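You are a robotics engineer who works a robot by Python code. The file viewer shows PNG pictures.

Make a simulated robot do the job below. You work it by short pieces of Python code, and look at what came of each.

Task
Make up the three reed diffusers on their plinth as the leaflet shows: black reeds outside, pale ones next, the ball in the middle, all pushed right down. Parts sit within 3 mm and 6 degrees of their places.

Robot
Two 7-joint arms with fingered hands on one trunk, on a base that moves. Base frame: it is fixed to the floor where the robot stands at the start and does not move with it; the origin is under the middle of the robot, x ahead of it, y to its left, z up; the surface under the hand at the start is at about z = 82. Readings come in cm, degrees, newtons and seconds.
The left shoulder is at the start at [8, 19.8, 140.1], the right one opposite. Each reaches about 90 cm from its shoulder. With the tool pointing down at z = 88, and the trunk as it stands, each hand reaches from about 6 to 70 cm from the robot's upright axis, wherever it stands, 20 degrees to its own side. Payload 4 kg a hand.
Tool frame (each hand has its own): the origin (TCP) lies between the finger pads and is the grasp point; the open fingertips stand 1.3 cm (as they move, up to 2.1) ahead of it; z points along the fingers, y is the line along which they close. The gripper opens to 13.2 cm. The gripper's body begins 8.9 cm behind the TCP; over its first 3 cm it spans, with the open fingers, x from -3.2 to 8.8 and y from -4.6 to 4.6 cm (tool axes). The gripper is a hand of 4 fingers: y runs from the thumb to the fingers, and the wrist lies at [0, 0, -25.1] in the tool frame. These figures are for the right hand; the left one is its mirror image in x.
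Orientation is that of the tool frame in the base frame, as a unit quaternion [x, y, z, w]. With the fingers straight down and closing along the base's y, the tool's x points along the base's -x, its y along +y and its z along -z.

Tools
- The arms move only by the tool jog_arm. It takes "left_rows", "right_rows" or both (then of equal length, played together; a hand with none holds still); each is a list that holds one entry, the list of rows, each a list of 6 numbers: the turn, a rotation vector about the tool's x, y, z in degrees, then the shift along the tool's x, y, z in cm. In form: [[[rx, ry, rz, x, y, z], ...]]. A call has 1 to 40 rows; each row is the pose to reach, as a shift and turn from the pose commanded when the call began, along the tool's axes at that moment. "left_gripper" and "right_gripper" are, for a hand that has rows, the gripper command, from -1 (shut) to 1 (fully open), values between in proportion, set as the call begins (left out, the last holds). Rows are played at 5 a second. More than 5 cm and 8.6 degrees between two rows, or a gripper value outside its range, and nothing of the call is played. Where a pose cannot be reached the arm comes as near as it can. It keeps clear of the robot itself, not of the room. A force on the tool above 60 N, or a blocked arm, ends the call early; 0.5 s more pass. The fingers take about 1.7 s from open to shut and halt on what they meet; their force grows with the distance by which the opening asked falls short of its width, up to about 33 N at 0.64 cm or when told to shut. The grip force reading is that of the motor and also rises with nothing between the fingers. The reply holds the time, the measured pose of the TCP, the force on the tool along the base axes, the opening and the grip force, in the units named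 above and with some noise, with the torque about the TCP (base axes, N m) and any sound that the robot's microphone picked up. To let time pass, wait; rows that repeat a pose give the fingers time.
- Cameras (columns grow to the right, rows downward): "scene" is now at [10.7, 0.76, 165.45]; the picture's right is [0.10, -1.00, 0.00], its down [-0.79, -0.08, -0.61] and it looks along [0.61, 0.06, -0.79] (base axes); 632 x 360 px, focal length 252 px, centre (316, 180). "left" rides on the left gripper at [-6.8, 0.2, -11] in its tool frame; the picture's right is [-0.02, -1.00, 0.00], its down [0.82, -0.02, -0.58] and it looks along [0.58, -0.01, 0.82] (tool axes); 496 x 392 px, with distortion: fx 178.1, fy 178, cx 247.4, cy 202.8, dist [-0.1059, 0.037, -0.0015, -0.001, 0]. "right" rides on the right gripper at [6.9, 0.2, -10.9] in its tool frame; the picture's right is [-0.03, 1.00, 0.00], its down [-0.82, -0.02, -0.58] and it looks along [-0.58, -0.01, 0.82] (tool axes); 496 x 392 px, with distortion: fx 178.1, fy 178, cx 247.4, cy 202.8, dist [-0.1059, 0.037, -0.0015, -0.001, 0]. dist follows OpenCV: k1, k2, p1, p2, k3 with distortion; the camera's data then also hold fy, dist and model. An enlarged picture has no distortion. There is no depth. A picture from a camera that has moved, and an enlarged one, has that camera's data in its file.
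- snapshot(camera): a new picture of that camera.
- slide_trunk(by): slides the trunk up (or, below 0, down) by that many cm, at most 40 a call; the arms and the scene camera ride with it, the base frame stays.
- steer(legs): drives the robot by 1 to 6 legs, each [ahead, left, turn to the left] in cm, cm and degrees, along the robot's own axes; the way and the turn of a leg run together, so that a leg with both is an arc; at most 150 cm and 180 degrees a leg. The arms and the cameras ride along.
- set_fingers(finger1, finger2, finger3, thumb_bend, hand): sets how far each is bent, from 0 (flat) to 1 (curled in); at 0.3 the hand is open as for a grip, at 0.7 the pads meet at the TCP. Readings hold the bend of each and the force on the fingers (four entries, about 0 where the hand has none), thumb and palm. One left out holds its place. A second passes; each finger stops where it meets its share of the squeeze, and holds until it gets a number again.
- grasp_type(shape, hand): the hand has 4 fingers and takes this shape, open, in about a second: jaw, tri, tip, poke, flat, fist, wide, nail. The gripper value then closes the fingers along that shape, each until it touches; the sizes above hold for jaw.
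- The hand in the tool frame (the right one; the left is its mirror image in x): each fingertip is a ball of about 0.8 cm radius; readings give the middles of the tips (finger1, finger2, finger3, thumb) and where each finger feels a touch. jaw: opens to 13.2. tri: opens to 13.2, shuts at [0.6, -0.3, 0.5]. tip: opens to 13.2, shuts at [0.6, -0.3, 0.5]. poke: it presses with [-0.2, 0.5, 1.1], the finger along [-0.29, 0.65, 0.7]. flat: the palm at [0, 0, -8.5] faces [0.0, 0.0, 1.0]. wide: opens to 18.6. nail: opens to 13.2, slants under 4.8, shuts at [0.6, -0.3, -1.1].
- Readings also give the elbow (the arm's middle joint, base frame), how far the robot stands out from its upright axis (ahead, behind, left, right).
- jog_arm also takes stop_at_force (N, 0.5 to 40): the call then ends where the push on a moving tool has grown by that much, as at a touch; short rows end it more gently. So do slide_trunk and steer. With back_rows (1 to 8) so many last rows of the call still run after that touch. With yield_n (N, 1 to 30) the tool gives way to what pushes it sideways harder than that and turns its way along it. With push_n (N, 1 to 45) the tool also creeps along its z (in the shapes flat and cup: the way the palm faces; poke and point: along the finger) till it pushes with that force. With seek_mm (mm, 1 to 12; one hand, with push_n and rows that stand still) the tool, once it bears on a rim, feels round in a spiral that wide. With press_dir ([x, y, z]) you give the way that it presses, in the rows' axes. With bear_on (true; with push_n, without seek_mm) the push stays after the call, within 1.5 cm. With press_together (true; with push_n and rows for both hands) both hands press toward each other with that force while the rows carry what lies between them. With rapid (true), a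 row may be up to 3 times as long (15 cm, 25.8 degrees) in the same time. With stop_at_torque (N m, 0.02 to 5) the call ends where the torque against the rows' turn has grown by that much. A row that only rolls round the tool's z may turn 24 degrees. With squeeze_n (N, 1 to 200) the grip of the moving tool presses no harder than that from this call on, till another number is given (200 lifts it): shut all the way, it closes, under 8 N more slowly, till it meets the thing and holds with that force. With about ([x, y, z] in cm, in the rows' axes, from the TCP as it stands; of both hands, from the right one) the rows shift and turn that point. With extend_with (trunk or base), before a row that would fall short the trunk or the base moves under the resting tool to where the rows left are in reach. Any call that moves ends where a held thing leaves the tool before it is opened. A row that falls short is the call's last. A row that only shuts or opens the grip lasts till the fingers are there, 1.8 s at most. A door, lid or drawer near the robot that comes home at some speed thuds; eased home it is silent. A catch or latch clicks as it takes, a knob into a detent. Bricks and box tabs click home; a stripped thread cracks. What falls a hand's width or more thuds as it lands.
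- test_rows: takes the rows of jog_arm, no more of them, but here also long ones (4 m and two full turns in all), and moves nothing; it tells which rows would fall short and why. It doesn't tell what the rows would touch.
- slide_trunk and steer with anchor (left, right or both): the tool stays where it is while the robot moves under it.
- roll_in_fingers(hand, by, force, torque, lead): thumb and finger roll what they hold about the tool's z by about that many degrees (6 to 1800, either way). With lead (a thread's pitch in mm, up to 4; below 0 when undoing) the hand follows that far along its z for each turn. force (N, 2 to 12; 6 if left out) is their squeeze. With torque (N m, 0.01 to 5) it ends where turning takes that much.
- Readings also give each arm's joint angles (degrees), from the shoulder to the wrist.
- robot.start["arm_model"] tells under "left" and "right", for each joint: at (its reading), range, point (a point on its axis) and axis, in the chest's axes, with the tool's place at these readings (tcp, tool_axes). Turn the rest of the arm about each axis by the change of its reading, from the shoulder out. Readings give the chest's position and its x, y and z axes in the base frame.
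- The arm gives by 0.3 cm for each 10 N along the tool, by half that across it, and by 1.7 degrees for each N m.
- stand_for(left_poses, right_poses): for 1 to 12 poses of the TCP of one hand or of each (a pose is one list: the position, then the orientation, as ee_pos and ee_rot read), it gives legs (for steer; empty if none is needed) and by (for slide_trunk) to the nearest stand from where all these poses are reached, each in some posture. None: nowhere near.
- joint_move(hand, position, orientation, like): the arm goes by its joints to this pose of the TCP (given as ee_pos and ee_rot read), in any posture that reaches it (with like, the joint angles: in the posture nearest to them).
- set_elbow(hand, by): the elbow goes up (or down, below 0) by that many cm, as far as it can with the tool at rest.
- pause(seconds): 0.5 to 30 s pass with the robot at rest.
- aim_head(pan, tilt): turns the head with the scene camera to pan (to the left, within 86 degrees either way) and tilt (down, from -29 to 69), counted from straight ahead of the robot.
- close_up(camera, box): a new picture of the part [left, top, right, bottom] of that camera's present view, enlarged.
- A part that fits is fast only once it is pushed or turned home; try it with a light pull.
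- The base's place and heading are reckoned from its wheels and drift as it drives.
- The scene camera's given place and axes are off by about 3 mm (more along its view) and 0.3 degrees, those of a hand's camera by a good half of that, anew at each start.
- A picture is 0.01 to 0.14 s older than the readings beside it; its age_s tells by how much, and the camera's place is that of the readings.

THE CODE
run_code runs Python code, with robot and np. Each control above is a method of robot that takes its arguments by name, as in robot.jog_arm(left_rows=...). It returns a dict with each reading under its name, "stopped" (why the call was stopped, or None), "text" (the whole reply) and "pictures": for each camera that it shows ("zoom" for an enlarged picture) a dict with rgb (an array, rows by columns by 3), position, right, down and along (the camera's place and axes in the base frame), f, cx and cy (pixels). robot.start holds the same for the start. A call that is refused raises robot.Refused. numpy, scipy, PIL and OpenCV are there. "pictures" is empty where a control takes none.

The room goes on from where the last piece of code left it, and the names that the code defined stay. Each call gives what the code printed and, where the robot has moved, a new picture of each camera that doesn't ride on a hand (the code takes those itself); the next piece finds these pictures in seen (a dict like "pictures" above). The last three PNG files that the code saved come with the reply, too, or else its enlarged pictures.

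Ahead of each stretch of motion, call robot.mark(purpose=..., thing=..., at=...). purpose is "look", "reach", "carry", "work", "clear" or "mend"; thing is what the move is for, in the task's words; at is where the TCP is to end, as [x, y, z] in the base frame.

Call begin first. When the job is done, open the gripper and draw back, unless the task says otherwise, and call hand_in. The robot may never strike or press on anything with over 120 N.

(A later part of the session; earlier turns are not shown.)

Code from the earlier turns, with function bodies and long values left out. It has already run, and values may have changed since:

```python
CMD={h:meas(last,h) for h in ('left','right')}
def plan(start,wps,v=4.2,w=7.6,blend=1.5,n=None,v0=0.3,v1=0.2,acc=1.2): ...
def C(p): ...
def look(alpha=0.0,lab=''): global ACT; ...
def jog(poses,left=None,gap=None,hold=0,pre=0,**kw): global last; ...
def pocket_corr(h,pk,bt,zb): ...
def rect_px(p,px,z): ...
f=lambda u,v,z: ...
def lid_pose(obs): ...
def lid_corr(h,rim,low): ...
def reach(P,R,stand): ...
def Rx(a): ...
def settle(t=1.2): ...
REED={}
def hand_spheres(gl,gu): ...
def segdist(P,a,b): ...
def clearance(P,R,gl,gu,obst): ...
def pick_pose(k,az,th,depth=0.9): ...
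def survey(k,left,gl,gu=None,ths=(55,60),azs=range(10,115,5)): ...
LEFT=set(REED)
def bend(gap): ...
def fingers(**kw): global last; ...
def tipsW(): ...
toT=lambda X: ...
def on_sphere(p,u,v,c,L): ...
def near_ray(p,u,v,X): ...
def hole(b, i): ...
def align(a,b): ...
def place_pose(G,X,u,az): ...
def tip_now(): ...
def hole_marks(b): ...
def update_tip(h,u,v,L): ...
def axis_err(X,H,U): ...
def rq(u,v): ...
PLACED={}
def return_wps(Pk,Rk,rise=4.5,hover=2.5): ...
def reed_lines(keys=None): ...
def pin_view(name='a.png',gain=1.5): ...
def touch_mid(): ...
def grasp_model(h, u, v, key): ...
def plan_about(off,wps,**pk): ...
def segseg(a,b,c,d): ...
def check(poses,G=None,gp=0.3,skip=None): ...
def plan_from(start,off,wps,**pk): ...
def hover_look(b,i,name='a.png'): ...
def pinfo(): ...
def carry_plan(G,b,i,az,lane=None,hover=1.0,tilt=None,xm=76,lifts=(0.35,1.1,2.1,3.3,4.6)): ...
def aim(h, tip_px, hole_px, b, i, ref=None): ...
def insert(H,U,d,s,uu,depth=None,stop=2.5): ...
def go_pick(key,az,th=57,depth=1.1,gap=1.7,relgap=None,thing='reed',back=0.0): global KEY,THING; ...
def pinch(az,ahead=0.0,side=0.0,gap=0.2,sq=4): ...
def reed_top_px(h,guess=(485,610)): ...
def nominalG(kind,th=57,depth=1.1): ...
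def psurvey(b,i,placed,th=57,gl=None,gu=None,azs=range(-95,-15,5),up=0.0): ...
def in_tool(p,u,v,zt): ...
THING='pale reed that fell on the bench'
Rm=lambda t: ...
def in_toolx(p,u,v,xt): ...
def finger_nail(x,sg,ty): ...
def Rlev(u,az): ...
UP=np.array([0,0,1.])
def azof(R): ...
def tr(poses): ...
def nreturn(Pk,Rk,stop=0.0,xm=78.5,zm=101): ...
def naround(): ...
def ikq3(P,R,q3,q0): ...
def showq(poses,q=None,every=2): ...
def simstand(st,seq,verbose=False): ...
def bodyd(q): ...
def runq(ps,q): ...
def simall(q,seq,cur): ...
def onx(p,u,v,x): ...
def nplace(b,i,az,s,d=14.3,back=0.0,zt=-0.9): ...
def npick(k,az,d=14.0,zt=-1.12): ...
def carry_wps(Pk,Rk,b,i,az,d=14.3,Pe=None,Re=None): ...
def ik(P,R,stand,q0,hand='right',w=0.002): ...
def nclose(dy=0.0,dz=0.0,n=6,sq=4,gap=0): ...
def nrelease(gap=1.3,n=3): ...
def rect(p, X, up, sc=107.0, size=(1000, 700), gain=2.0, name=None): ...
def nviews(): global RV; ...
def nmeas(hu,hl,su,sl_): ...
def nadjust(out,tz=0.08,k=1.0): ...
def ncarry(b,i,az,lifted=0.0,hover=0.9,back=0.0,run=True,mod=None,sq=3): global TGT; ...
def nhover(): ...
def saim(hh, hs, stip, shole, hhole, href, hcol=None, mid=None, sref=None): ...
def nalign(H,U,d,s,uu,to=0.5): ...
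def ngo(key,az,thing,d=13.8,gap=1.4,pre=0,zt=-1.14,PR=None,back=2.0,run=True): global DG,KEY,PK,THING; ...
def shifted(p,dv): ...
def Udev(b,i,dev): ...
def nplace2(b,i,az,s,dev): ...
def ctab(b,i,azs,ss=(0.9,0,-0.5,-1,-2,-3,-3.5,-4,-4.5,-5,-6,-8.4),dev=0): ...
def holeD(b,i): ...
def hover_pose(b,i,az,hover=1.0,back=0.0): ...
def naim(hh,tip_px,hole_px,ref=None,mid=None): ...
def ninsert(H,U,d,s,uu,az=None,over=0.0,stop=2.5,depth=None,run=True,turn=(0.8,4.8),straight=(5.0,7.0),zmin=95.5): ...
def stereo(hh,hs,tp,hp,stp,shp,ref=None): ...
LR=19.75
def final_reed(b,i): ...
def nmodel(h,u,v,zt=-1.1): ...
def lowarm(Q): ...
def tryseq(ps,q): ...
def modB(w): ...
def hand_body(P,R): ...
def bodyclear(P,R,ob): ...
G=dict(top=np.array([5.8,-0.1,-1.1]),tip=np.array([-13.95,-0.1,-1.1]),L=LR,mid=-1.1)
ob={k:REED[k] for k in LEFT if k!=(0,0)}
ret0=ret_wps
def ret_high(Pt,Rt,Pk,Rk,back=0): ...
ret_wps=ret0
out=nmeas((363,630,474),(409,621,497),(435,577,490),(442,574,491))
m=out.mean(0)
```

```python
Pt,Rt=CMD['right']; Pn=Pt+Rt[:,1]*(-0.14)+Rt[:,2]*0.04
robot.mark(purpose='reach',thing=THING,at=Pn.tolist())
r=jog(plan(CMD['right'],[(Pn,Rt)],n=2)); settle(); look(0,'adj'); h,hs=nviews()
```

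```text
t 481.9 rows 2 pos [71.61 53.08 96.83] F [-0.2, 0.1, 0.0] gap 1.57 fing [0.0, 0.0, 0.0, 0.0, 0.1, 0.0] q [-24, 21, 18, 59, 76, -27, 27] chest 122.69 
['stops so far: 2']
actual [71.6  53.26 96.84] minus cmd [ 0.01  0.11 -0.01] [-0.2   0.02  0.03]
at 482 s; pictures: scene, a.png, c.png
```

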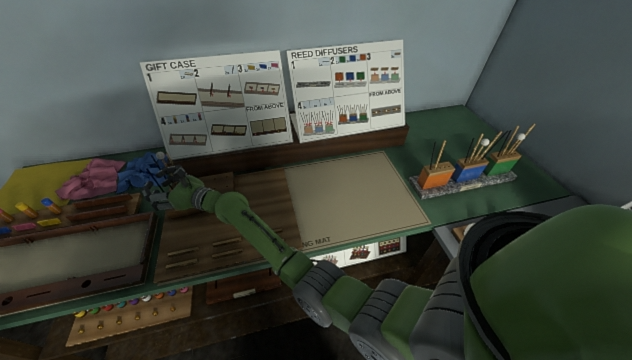

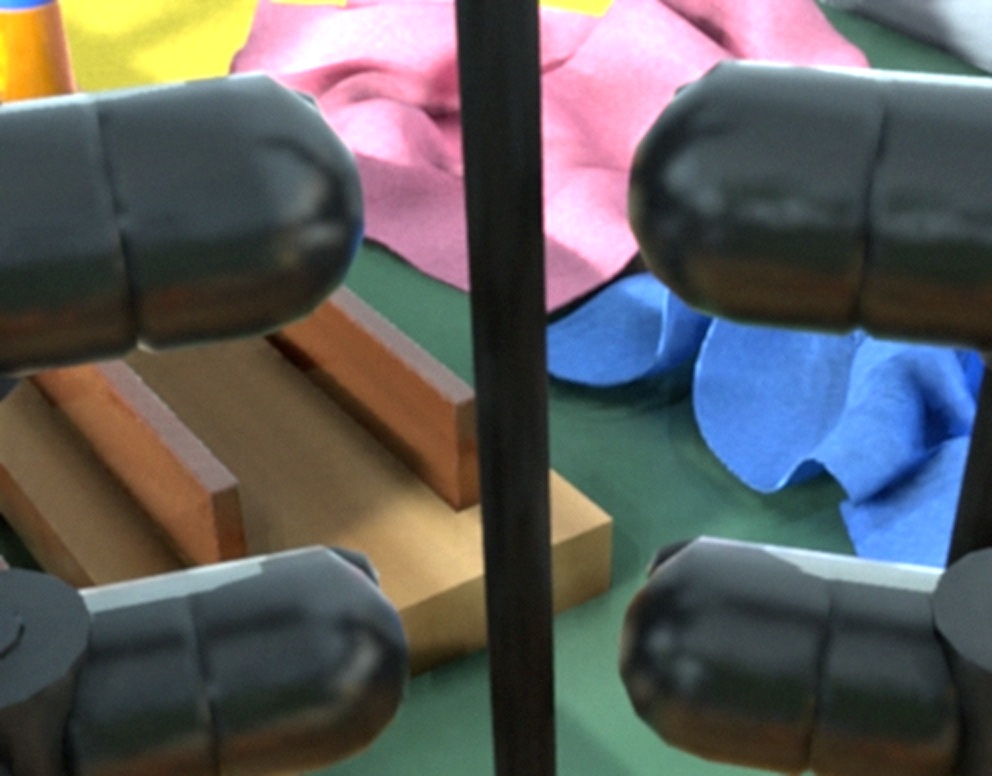

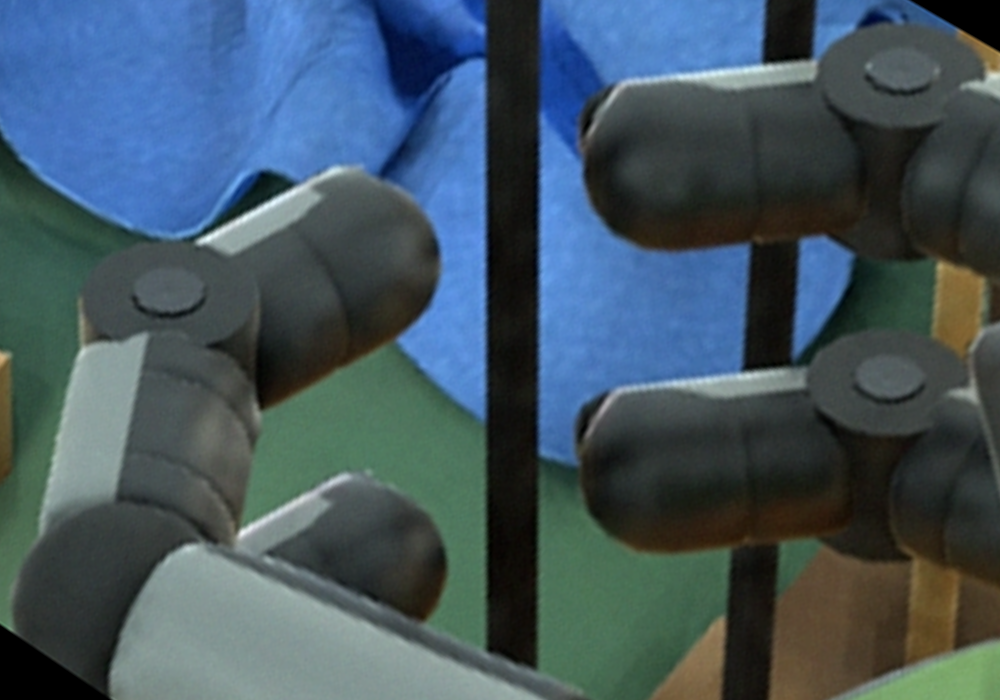

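```python
out=nmeas((363,630,504),(409,621,521),(440,583,513),(447,579,512)); m=out.mean(0); print(m)
ht=nclose(0.0,float(np.clip(m[1]-0.06,-0.04,0.04)))
```

```text
dy,dz upper/lower [[0.05, 0.07], [0.05, 0.12]] cy,cz 0.9 -0.43
[0.05 0.09]
t 483.6 rows 6 pos [71.61 53.09 96.82] F [-0.3, 0.4, -0.3] gap 0.31 fing [2.2, 2.6, 3.2, 0.1, 1.8, 0.0] q [-24, 21, 18, 59, 76, -27, 27] chest 122.69 
['stops so far: 2']
tips [1.81, 0.82, -1.07] [1.93, -0.97, -1.08] ff [2.2, 2.6, 3.2, 0.1, 1.8, 0.0] grip 3.9 gap 0.31 ['right_touch: [[1.86, 0.18, -0.98], [-1.92, 0.19, -1.0], [-1.78, -0.23, -0.96], [1.89, -0.25, -1.0]]']
actual [71.59 53.28 96.83] minus cmd [-0.01  0.1  -0.01] [-0.22  0.05  0.04]
at 484 s; pictures: scene, a.png, c.png, b.png
```

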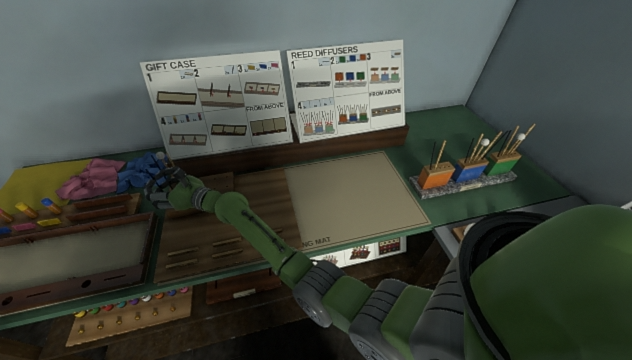

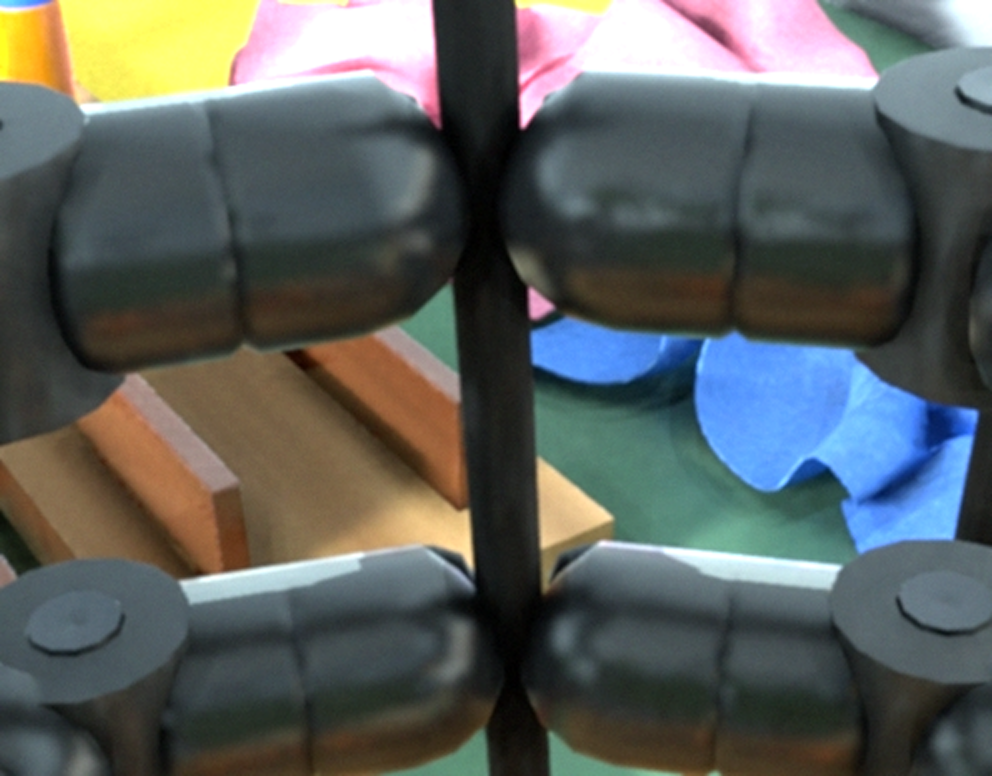

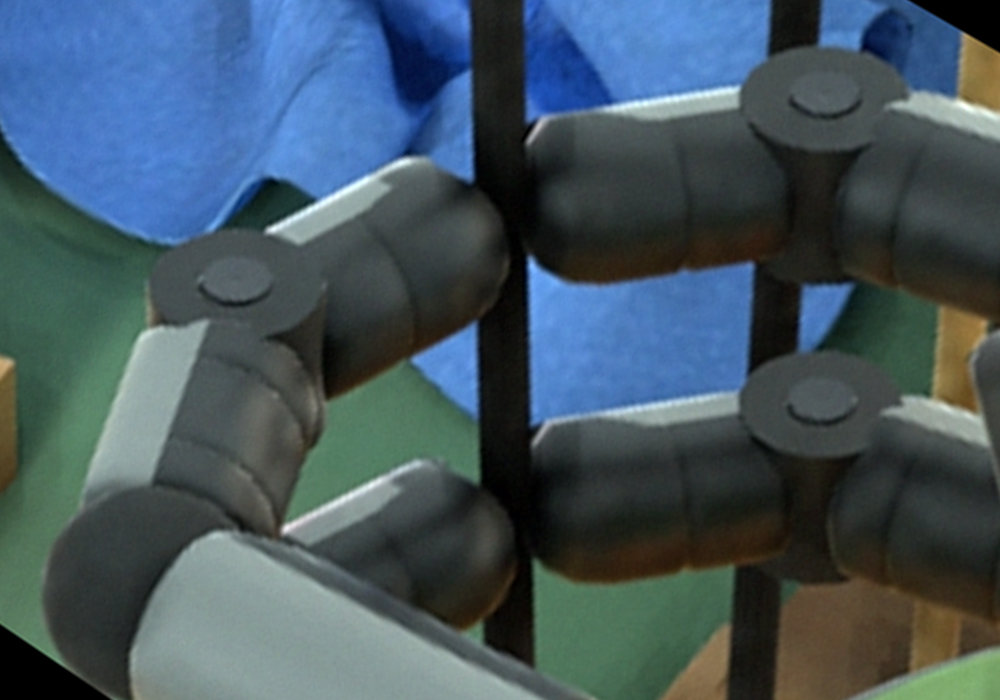

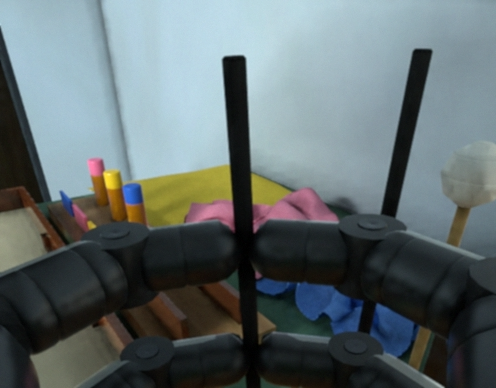

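```python
G=nmodel(ht,2*234,2*57,-0.98); DEV=2.5
ctab('L',-2,[-35,-30,-25,-20,-15],dev=2.5)
Gs=dict(G); G['mid']=-0.6; ctab('L',-2,[-35,-30,-25,-20,-15],dev=2.5); G=Gs
ps=ncarry('L',-2,-29,hover=0.8,run=False)
print([np.round(w[0],1).tolist() for w in carry_wps(*CMD['right'],'L',-2,-29,Pe=ps[-1][0],Re=ps[-1][1])])
print(min(bodyclear(P,R,PLACED) for P,R in ps))
```

```text
top [ 6.04 -0.22 -0.98] tip [-13.71   0.24  -0.98]
   -35 2.5 [0.81, 0.42, 0.41, 0.54, 0.47, 0.21, 0.08, -0.05, -0.17, -0.29, -0.52, -1.21]
   -30 2.5 [0.73, 0.31, 0.3, 0.42, 0.69, 0.42, 0.28, 0.14, 0.01, -0.12, -0.38, -0.84]
   -25 2.5 [0.63, 0.18, 0.16, 0.29, 0.54, 0.43, 0.2, 0.15, 0.26, 0.21, 0.0, -0.34]
   -20 2.5 [0.53, 0.04, 0.03, 0.14, 0.36, 0.32, 0.07, 0.01, 0.12, 0.23, 0.45, 0.11]
   -15 2.5 [0.44, -0.09, -0.11, -0.02, 0.17, 0.22, -0.06, -0.13, -0.04, 0.06, 0.25, 0.54]
   -35 2.5 [1.11, 0.78, 0.77, 0.67, 0.42, 0.14, 0.0, -0.14, -0.28, -0.42, -0.69, -1.07]
   -30 2.5 [1.02, 0.67, 0.66, 0.78, 0.62, 0.36, 0.24, 0.12, 0.0, -0.11, -0.31, -0.61]
   -25 2.5 [0.91, 0.54, 0.53, 0.64, 0.89, 0.74, 0.56, 0.52, 0.44, 0.35, 0.19, -0.13]
   -20 2.5 [0.8, 0.4, 0.39, 0.5, 0.73, 0.62, 0.42, 0.38, 0.48, 0.59, 0.71, 0.33]
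   -15 2.5 [0.69, 0.26, 0.25, 0.34, 0.53, 0.5, 0.29, 0.23, 0.32, 0.42, 0.62, 0.78]
33 rows; hand (np.float64(0.39), 32, "(('M', 2), 'up1_0')") reed (np.float64(1.4), 32, "('M', 2)") every row is in reach
body 15.3 err 0.0 [ 60  -8  49  79  46 -46  83]
NOT RUN
[[71.5, 53.3, 101.4], [69.8, 50.8, 103.4], [69.8, 29.0, 106.8], [78.0, 4.0, 109.3], [76.0, -15.0, 109.3], [70.5, -34.8, 109.3], [65.7, -38.5, 108.7], [63.7, -38.8, 106.0]]
(3.22, "('L', 2)")
at 484 s; pictures: scene
```

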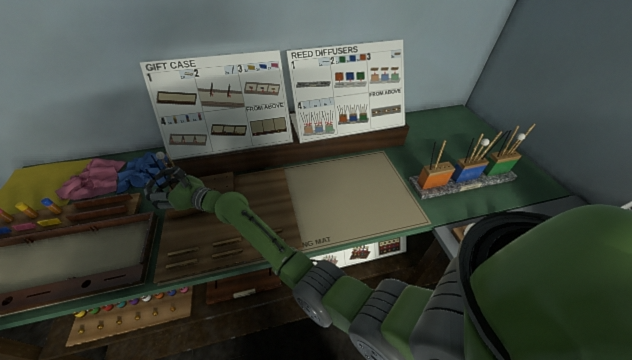

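```python
res=ncarry('L',-2,-28,hover=0.8,sq=4)
```

```text
33 rows; hand (np.float64(0.37), 32, "(('M', 2), 'up1_0')") reed (np.float64(1.4), 32, "('M', 2)") every row is in reach
body 15.4 err 0.0 [ 61  -7  48  79  48 -47  81]
t 491.4 rows 34 pos [ 63.62 -38.68 105.99] F [-0.5, -0.2, 0.9] gap 0.28 fing [1.5, 2.9, 3.5, 0.1, 0.8, 0.0] q [61, -9, 52, 76, 49, -46, 80] chest 122.7 
['stops so far: 2']
tips [1.71, 0.76, -1.17] [1.92, -0.86, -1.12] ff [1.5, 2.9, 3.5, 0.1, 0.8, 0.0] grip 4.4 gap 0.28 ['right_touch: [[1.44, 0.07, -0.57], [-2.14, 0.17, -0.57], [-1.57, -0.21, -0.6], [1.87, -0.29, -0.65]]']
actual [ 63.65 -38.64 105.97] minus cmd [-0.02  0.13 -0.06] [ 0.03 -0.2   0.03]
at 491 s; pictures: scene, a.png, b.png, c.png
```

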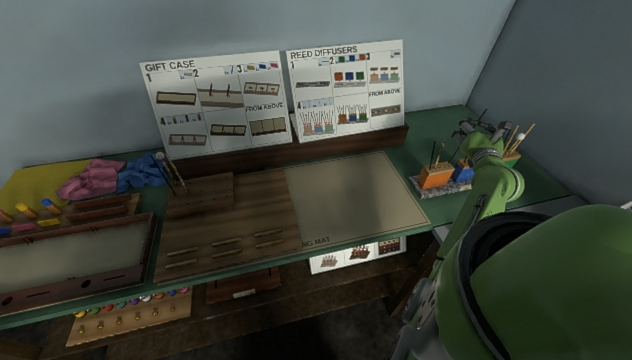

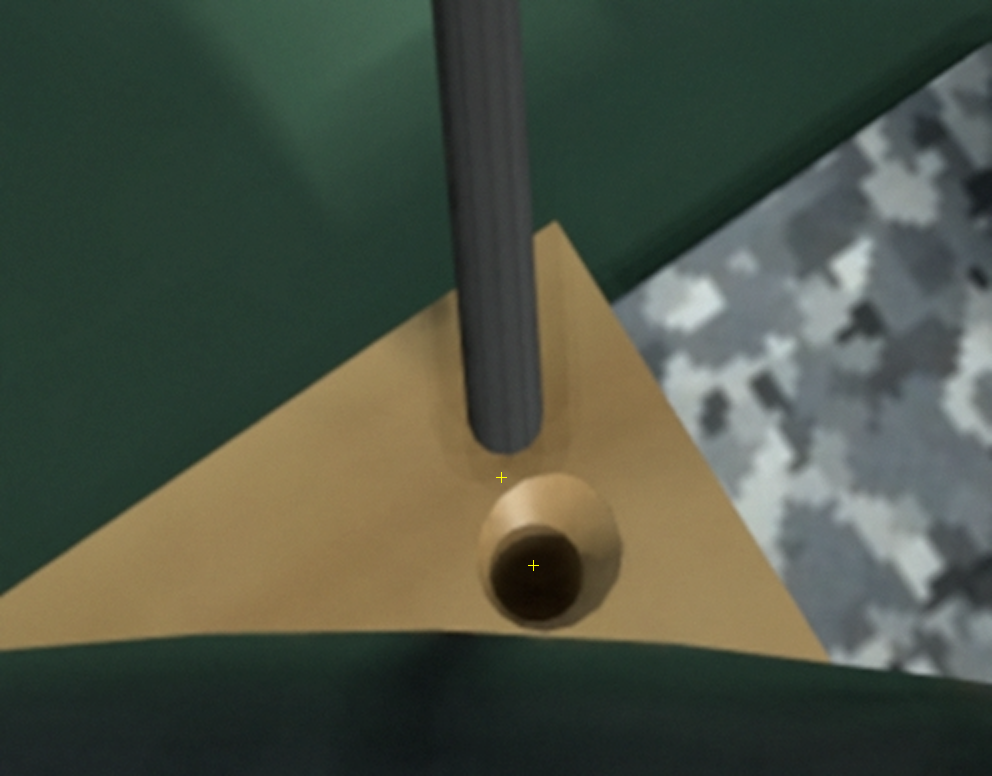

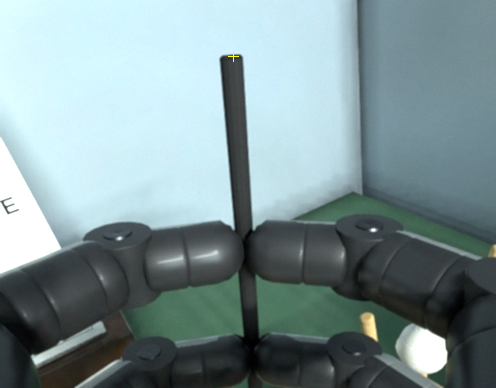

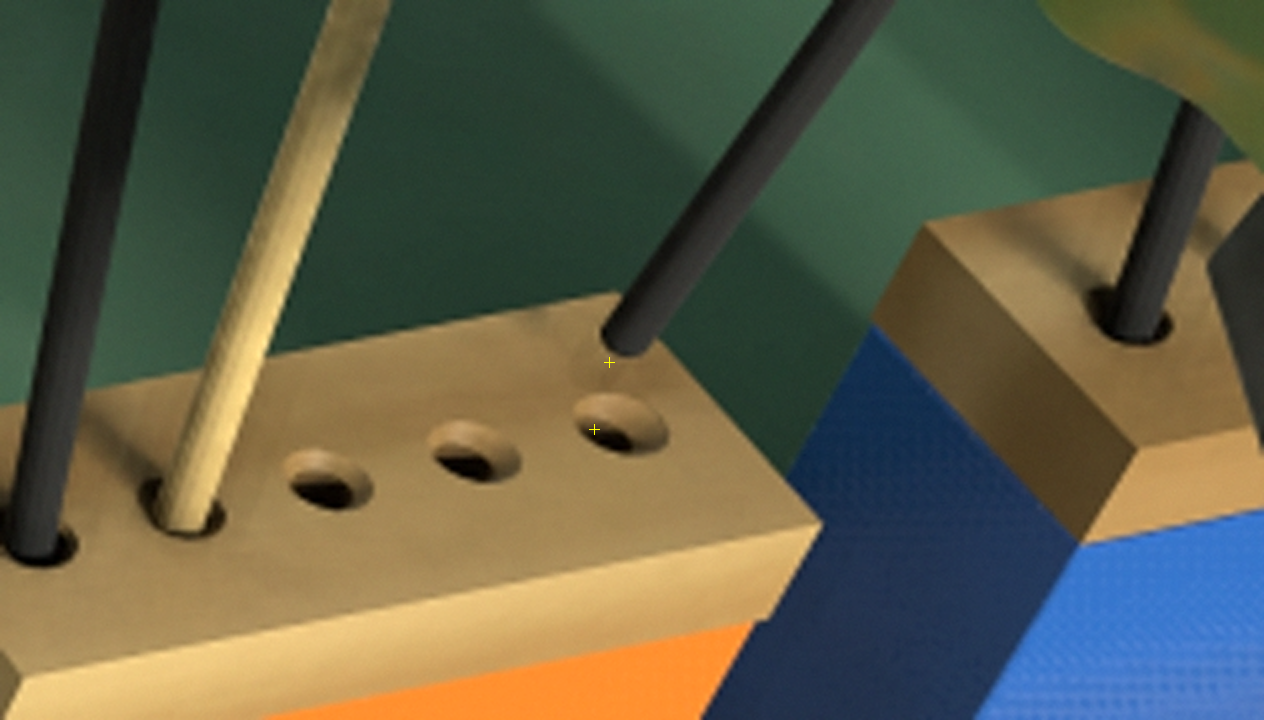

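```python
hh,ht,hs=res
d2,s2=stereo(hh,hs,(505,431),(550,551),(626,341),(621,424))
H,U,d,s,uu=naim(hh,(505,431),(550,551),mid=-0.62)
print(in_toolx(ht,2*231.5,2*56,G['top'][0]),G['top'])
ninsert(H,U,(d+d2)/2,(s+s2)/2,uu,az=-17,over=0,zmin=94.5,turn=(1.0,6.0),run=False)
```

```text
stereo corr [-0.5   0.14  0.02] height 0.73 [0.01 0.01]
lid [ 62.53 -32.47  91.85] tip in tool [-13.71   0.27  -0.69] corr [-0.51  0.15  0.03] tool [ 0.    0.1  -0.52] height 0.68 angle off [ 0.01 -0.15 -0.03]
[ 6.03 -0.3  -0.25] [ 6.03 -0.26 -0.59]
24 rows; hand (np.float64(0.28), 13, "(('M', 2), 'lo1_0')") reed (9,) every row is in reach
body 14.5 err 0.0 low 97.9
NOT RUN
at 491 s; pictures: scene
```

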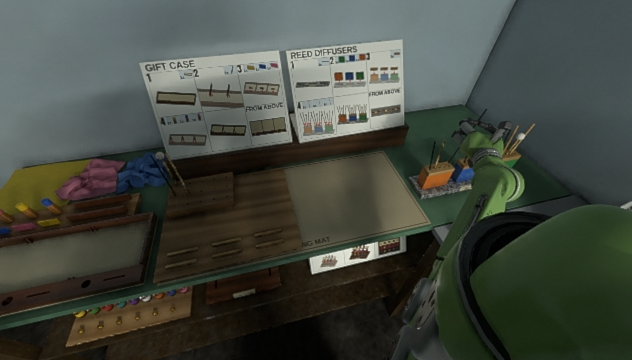

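```python
ht=ninsert(H,U,(d+d2)/2,(s+s2)/2,uu,az=-17,over=0,zmin=94.5,turn=(1.0,6.0))
```

```text
24 rows; hand (np.float64(0.28), 13, "(('M', 2), 'lo1_0')") reed (9,) every row is in reach
body 14.5 err 0.0 low 97.9
t 496.6 rows 24 pos [ 63.05 -37.22  96.97] F [-0.5, 0.0, -0.7] gap 0.26 fing [1.5, 2.4, 3.1, 0.1, 0.8, 0.0] q [66, -6, 38, 74, 80, -50, 54] chest 122.7 
['stops so far: 2']
actual [ 63.04 -37.21  97.02] minus cmd [-0.13  0.08 -0.13] [-0.07  0.17  0.06]
tip now [ 62.35 -34.12  83.66] top [ 62.53 -38.18 102.98]
tips [1.71, 0.76, -1.17] [1.92, -0.86, -1.12] ff [1.5, 2.4, 3.1, 0.1, 0.8, 0.0] grip 3.9 gap 0.26 ['right_touch: [[1.37, 0.11, -0.49], [-2.3, 0.18, -0.46], [-1.55, -0.3, -0.53], [2.19, -0.44, -0.66]]']
at 497 s; pictures: scene, b.png, a.png
```

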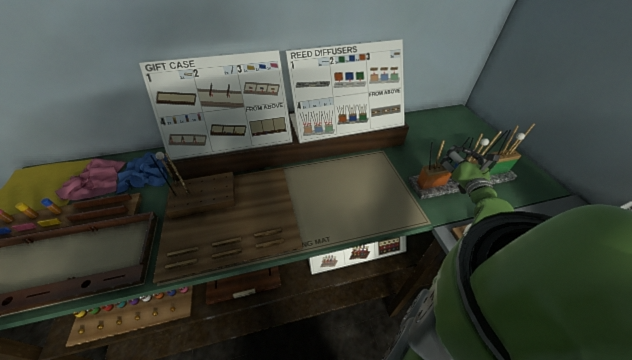

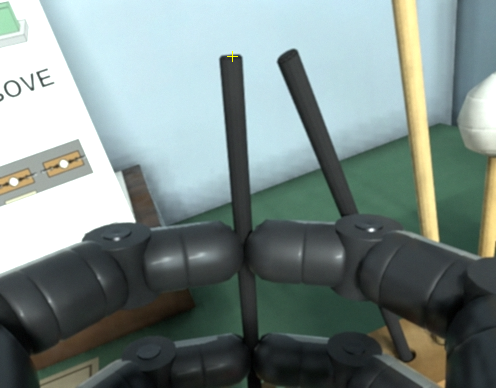

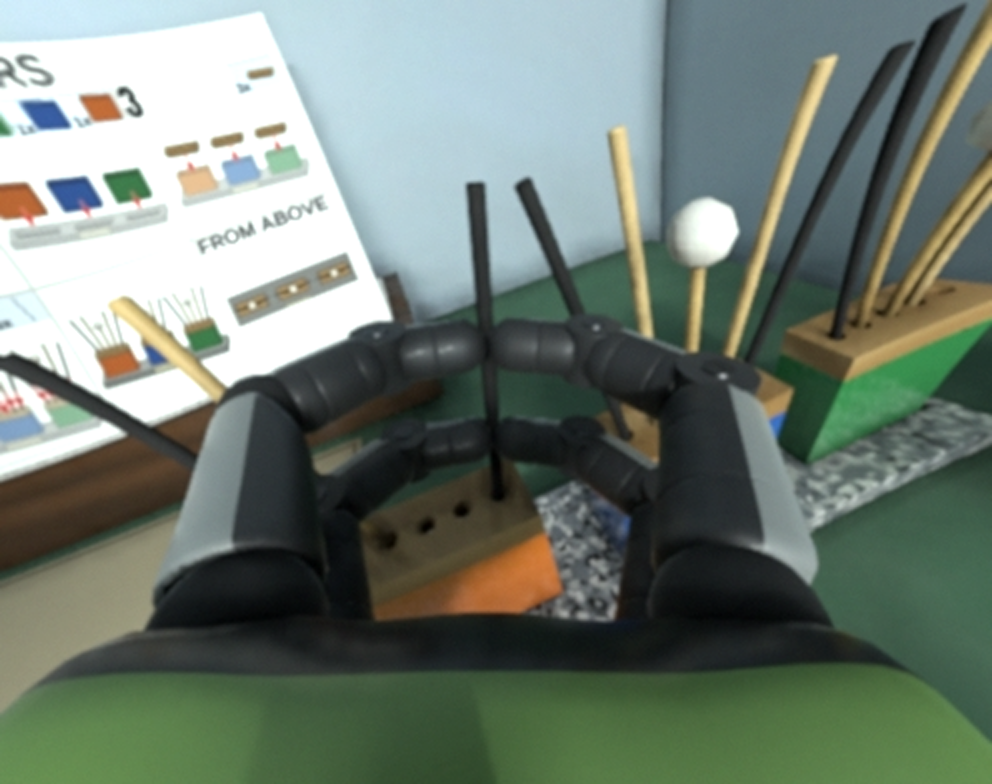

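```python
PLACED[('L',-2)]=final_reed('L',-2)
P,R=ACT; ob={k:v for k,v in PLACED.items() if k!=('L',-2)}
for gp in (0.25,1.0,1.3,1.6): print(gp,clearance(P,R,gp,gp,ob))
for mid in (-1.1,-0.6):
  G=dict(top=np.array([6.0,-0.1,mid]),tip=np.array([-13.75,-0.1,mid]),L=LR,mid=mid)
  for dv in (0,2.5):
    ctab('L',-1,[-40,-30,-25,-20,-15,-10,-5,0],dev=dv)
ob={k:REED[k] for k in LEFT if k!=(1,1)}
for az in (45,50,55,60,65):
    P,R=npick((1,1),az,d=13.8); print(az,np.round(P,1),clearance(P,R,1.6,1.6,ob),clearance(P-R[:,2]*2.5,R,1.6,1.6,ob))
res=ngo((1,1),54,'pale reed',gap=1.6,pre=2,d=13.8,run=False)
```

```text
0.25 (np.float64(0.91), ('L', 1), 'up-1_1')
1.0 (np.float64(0.74), ('L', 1), 'up-1_1')
1.3 (np.float64(0.67), ('L', 1), 'up-1_1')
1.6 (np.float64(0.58), ('L', 1), 'up-1_1')
   -40 0 [0.56, -0.32, -0.79, -1.08, -0.87, -0.64, -0.55, -0.7, -1.06, -1.0, -0.78, -1.25]
   -30 0 [0.6, -0.26, -0.7, -0.95, -1.04, -1.12, -1.08, -1.12, -1.23, -1.22, -1.1, -1.26]
   -25 0 [0.76, -0.02, -0.35, -0.51, -0.61, -0.7, -0.77, -0.83, -0.86, -0.86, -1.04, -1.14]
   -20 0 [0.92, 0.3, 0.05, -0.06, -0.18, -0.31, -0.36, -0.41, -0.49, -0.56, -0.65, -0.93]
   -15 0 [0.75, 0.27, 0.2, 0.17, 0.1, 0.05, 0.0, -0.06, -0.12, -0.18, -0.34, -0.67]
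   -10 0 [0.59, 0.04, -0.05, -0.07, -0.11, -0.17, -0.19, -0.21, -0.23, -0.26, -0.32, -0.43]
   -5 0 [0.45, -0.18, -0.29, -0.31, -0.35, -0.38, -0.41, -0.43, -0.45, -0.46, -0.5, -0.59]
   0 0 [0.33, -0.39, -0.53, -0.55, -0.59, -0.61, -0.62, -0.64, -0.66, -0.67, -0.68, -0.74]
   -40 2.5 [0.47, -0.26, -0.52, -0.56, -0.52, -0.44, -0.39, -0.49, -0.56, -0.55, -0.83, -1.23]
   -30 2.5 [0.36, -0.52, -0.97, -1.08, -1.17, -1.21, -1.12, -1.03, -1.09, -1.06, -1.24, -1.03]
   -25 2.5 [0.47, -0.34, -0.66, -0.75, -0.84, -0.86, -0.94, -1.01, -1.06, -1.07, -1.0, -1.07]
   -20 2.5 [0.64, -0.06, -0.29, -0.34, -0.44, -0.56, -0.6, -0.64, -0.66, -0.72, -0.85, -1.03]
   -15 2.5 [0.87, 0.27, 0.09, 0.02, -0.09, -0.17, -0.24, -0.31, -0.37, -0.42, -0.51, -0.8]
   -10 2.5 [0.85, 0.31, 0.19, 0.14, 0.07, 0.01, -0.03, -0.06, -0.09, -0.12, -0.25, -0.52]
   -5 2.5 [0.68, 0.07, -0.07, -0.12, -0.19, -0.25, -0.26, -0.3, -0.33, -0.35, -0.41, -0.54]
   0 2.5 [0.56, -0.13, -0.31, -0.37, -0.46, -0.52, -0.53, -0.54, -0.57, -0.59, -0.62, -0.72]
   -40 0 [0.6, -0.26, -0.7, -0.95, -0.92, -0.83, -0.76, -0.76, -0.93, -0.93, -0.9, -1.07]
   -30 0 [0.7, -0.12, -0.5, -0.67, -0.74, -0.85, -0.88, -0.87, -0.95, -1.03, -1.02, -1.0]
   -25 0 [0.91, 0.21, -0.08, -0.2, -0.32, -0.39, -0.46, -0.53, -0.58, -0.61, -0.73, -0.97]
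   -20 0 [1.16, 0.55, 0.33, 0.23, 0.12, -0.01, -0.07, -0.12, -0.18, -0.26, -0.38, -0.67]
   -15 0 [1.13, 0.74, 0.68, 0.65, 0.51, 0.38, 0.31, 0.23, 0.17, 0.1, -0.04, -0.36]
   -10 0 [0.94, 0.51, 0.44, 0.42, 0.37, 0.32, 0.3, 0.27, 0.25, 0.22, 0.18, -0.1]
   -5 0 [0.75, 0.27, 0.19, 0.18, 0.14, 0.1, 0.08, 0.06, 0.05, 0.02, -0.02, -0.11]
   0 0 [0.58, 0.03, -0.06, -0.07, -0.1, -0.13, -0.15, -0.16, -0.17, -0.18, -0.22, -0.29]
   -40 2.5 [0.43, -0.39, -0.73, -0.77, -0.76, -0.68, -0.63, -0.68, -0.78, -0.77, -0.88, -1.06]
   -30 2.5 [0.43, -0.41, -0.78, -0.87, -0.9, -1.02, -1.05, -1.03, -0.98, -1.06, -1.19, -1.02]
   -25 2.5 [0.6, -0.11, -0.37, -0.44, -0.55, -0.61, -0.63, -0.7, -0.75, -0.8, -0.84, -1.05]
   -20 2.5 [0.81, 0.19, 0.0, -0.05, -0.13, -0.25, -0.31, -0.35, -0.39, -0.42, -0.55, -0.74]
   -15 2.5 [1.08, 0.54, 0.39, 0.33, 0.21, 0.11, 0.06, -0.0, -0.07, -0.13, -0.23, -0.51]
   -10 2.5 [1.19, 0.75, 0.66, 0.63, 0.56, 0.43, 0.37, 0.31, 0.25, 0.2, 0.06, -0.22]
   -5 2.5 [0.98, 0.49, 0.38, 0.35, 0.29, 0.24, 0.21, 0.18, 0.16, 0.13, 0.08, -0.04]
   0 2.5 [0.79, 0.23, 0.1, 0.07, 0.01, -0.02, -0.04, -0.07, -0.09, -0.1, -0.15, -0.24]
45 [76.9 49.  96.8] (np.float64(1.79), (1, 0), 'lo-1_0') (np.float64(4.23), (1, 0), 'lo-1_0')
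50 [76.8 49.1 96.8] (np.float64(1.97), (1, 0), 'lo-1_0') (np.float64(4.41), (1, 0), 'lo-1_0')
55 [76.7 49.1 96.8] (np.float64(2.12), (1, 0), 'lo-1_0') (np.float64(4.58), (1, 0), 'lo-1_0')
60 [76.6 49.2 96.8] (np.float64(2.26), (1, 0), 'lo-1_0') (np.float64(4.74), (1, 0), 'lo-1_0')
65 [76.6 49.2 96.8] (np.float64(2.39), (1, 0), 'lo-1_0') (np.float64(4.89), (1, 0), 'lo-1_0')
30 rows; hand (np.float64(0.59), 0, "(('L', -2), 'lo-1_0')") reed (9,) every row is in reach
body 11.9 err 0.0 low 98.0 [-18  26  18  51  84 -31  24]
NOT RUN [15.7, 15.0, 14.7, 14.2, 13.3, 12.4, 12.0, 11.9, 12.3, 13.1, 14.2, 14.8, 15.4, 16.2, 16.5, 16.2, 16.0, 16.1, 16.4, 16.7, 17.2, 17.8, 18.4, 19.2, 20.1, 20.7, 21.1, 21.5, 21.8, 21.9]
at 497 s; pictures: scene
```

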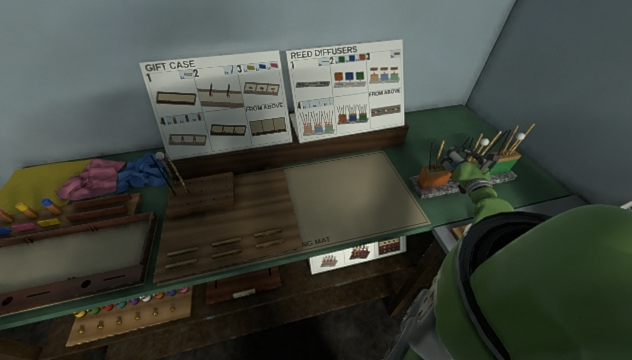

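```python
res=ngo((1,1),54,'pale reed',gap=1.6,pre=2,d=13.9,zt=-1.06)
```

```text
30 rows; hand (np.float64(0.59), 0, "(('L', -2), 'lo-1_0')") reed (9,) every row is in reach
body 11.9 err 0.0 low 98.0 [-18  25  19  51  83 -31  24]
t 505.1 rows 33 pos [76.85 49.12 96.74] F [-0.5, 0.1, 0.1] gap 1.49 fing [0.1, 0.0, 0.0, 0.0, 0.0, 0.0] q [-18, 25, 20, 51, 82, -31, 25] chest 122.74 
['stops so far: 2']
actual [76.66 49.12 96.97] minus cmd [-0.1   0.09  0.05] [-0.09 -0.07  0.21]
target in tool [ 0.07 -0.01 -0.08] act-cmd [-0.01  0.09 -0.07]
at 505 s; pictures: scene, a.png, c.png
```

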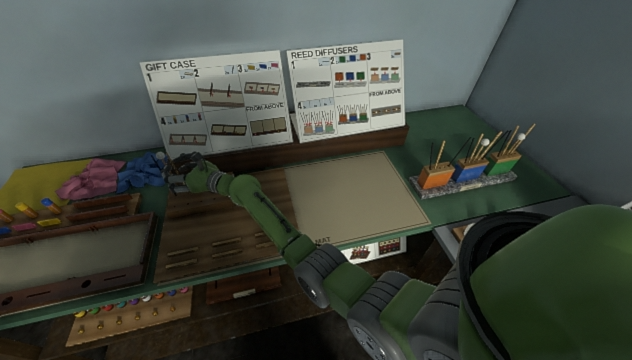

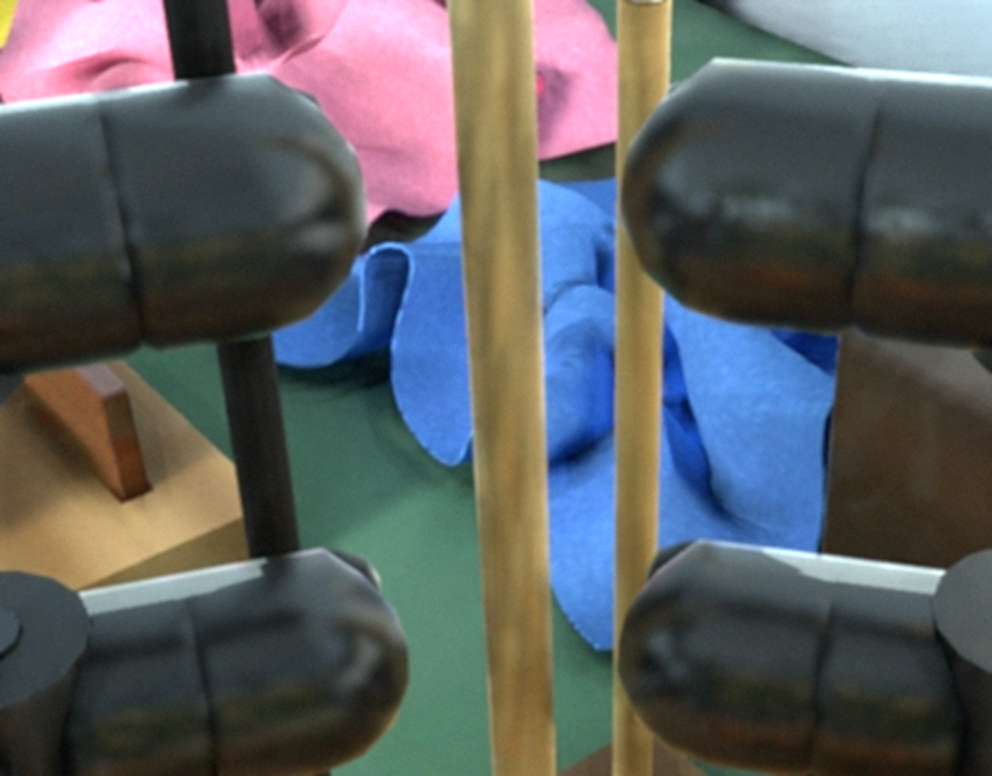

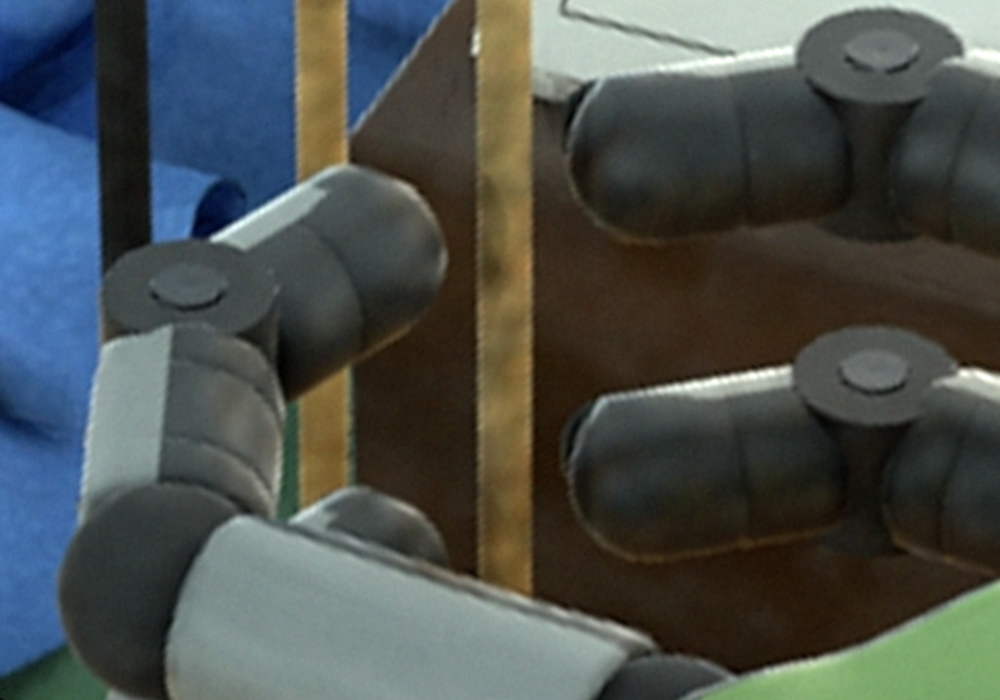

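```python
out=nmeas((366,623,499),(409,618,520),(447,568,505),(448,567,506)); m=out.mean(0); print(m)
robot.mark(purpose='reach',thing=THING,at=CMD['right'][0].tolist())
ht=nclose(0.0,float(np.clip(m[1]-0.07,-0.04,0.04)))
```

```text
dy,dz upper/lower [[0.03, 0.09], [0.05, 0.11]] cy,cz 0.86 -0.5
[0.04 0.1 ]
t 506.8 rows 6 pos [76.78 49.12 97.01] F [0.7, -1.2, -0.3] gap 0.12 fing [3.2, 1.7, 2.6, 0.0, 2.2, 0.0] q [-18, 25, 20, 51, 83, -31, 25] chest 122.74 
['stops so far: 2']
tips [1.83, 0.66, -1.13] [1.91, -0.82, -1.14] ff [3.2, 1.7, 2.6, 0.0, 2.2, 0.0] grip 4.1 gap 0.12 ['right_touch: [[1.39, 0.2, -0.35], [-1.8, 0.17, -0.57], [-1.77, -0.29, -0.52], [2.1, -0.31, -0.36]]']
actual [76.71 49.15 97.02] minus cmd [-0.08  0.09  0.1 ] [-0.05 -0.09  0.22]
at 507 s; pictures: scene, a.png, c.png, b.png
```

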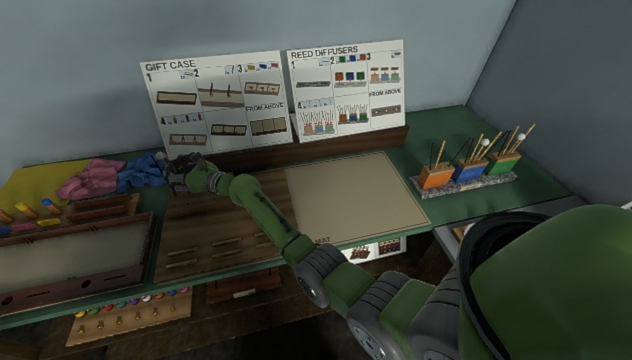

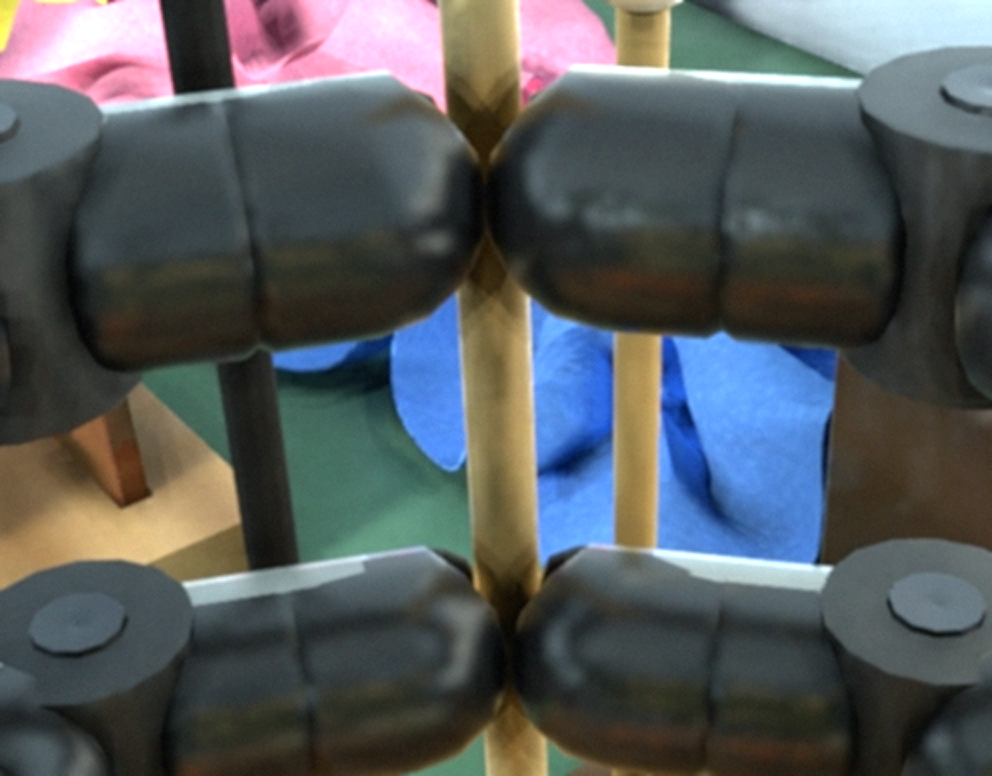

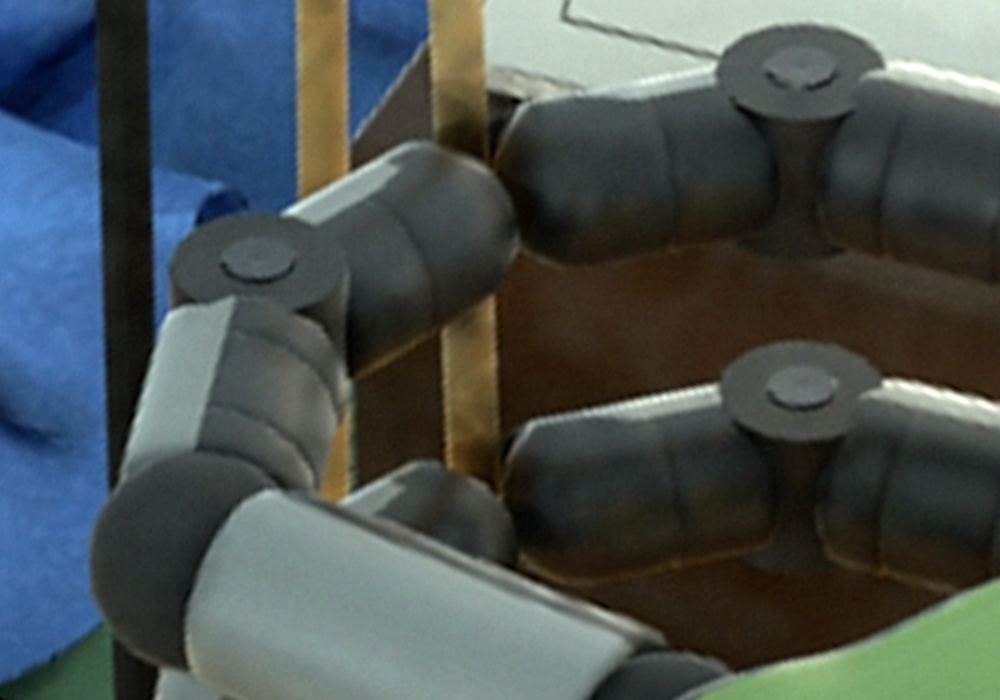

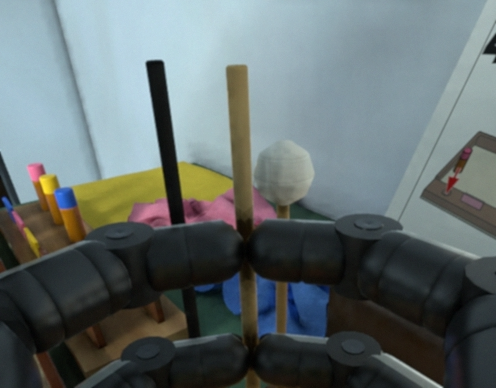

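```python
robot.mark(purpose='mend',thing=THING,at=CMD['right'][0].tolist())
Pt,Rt=CMD['right']; Pn=Pt+Rt[:,2]*0.15
r=jog(plan(CMD['right'],[(Pn,Rt)],n=2),gap=1.6,pre=2); settle(1.5); look(0,'adj'); h,hs=nviews()
```

```text
t 508.9 rows 4 pos [76.85 49.21 96.89] F [0.0, -0.3, -0.8] gap 1.47 fing [0.0, 0.0, 0.0, 0.0, 0.1, 0.0] q [-18, 25, 20, 51, 83, -31, 25] chest 122.74 
['stops so far: 2']
actual [76.76 49.19 96.84] minus cmd [-0.11  0.02 -0.08] [-0.04 -0.13  0.17]
at 509 s; pictures: scene, a.png, c.png
```

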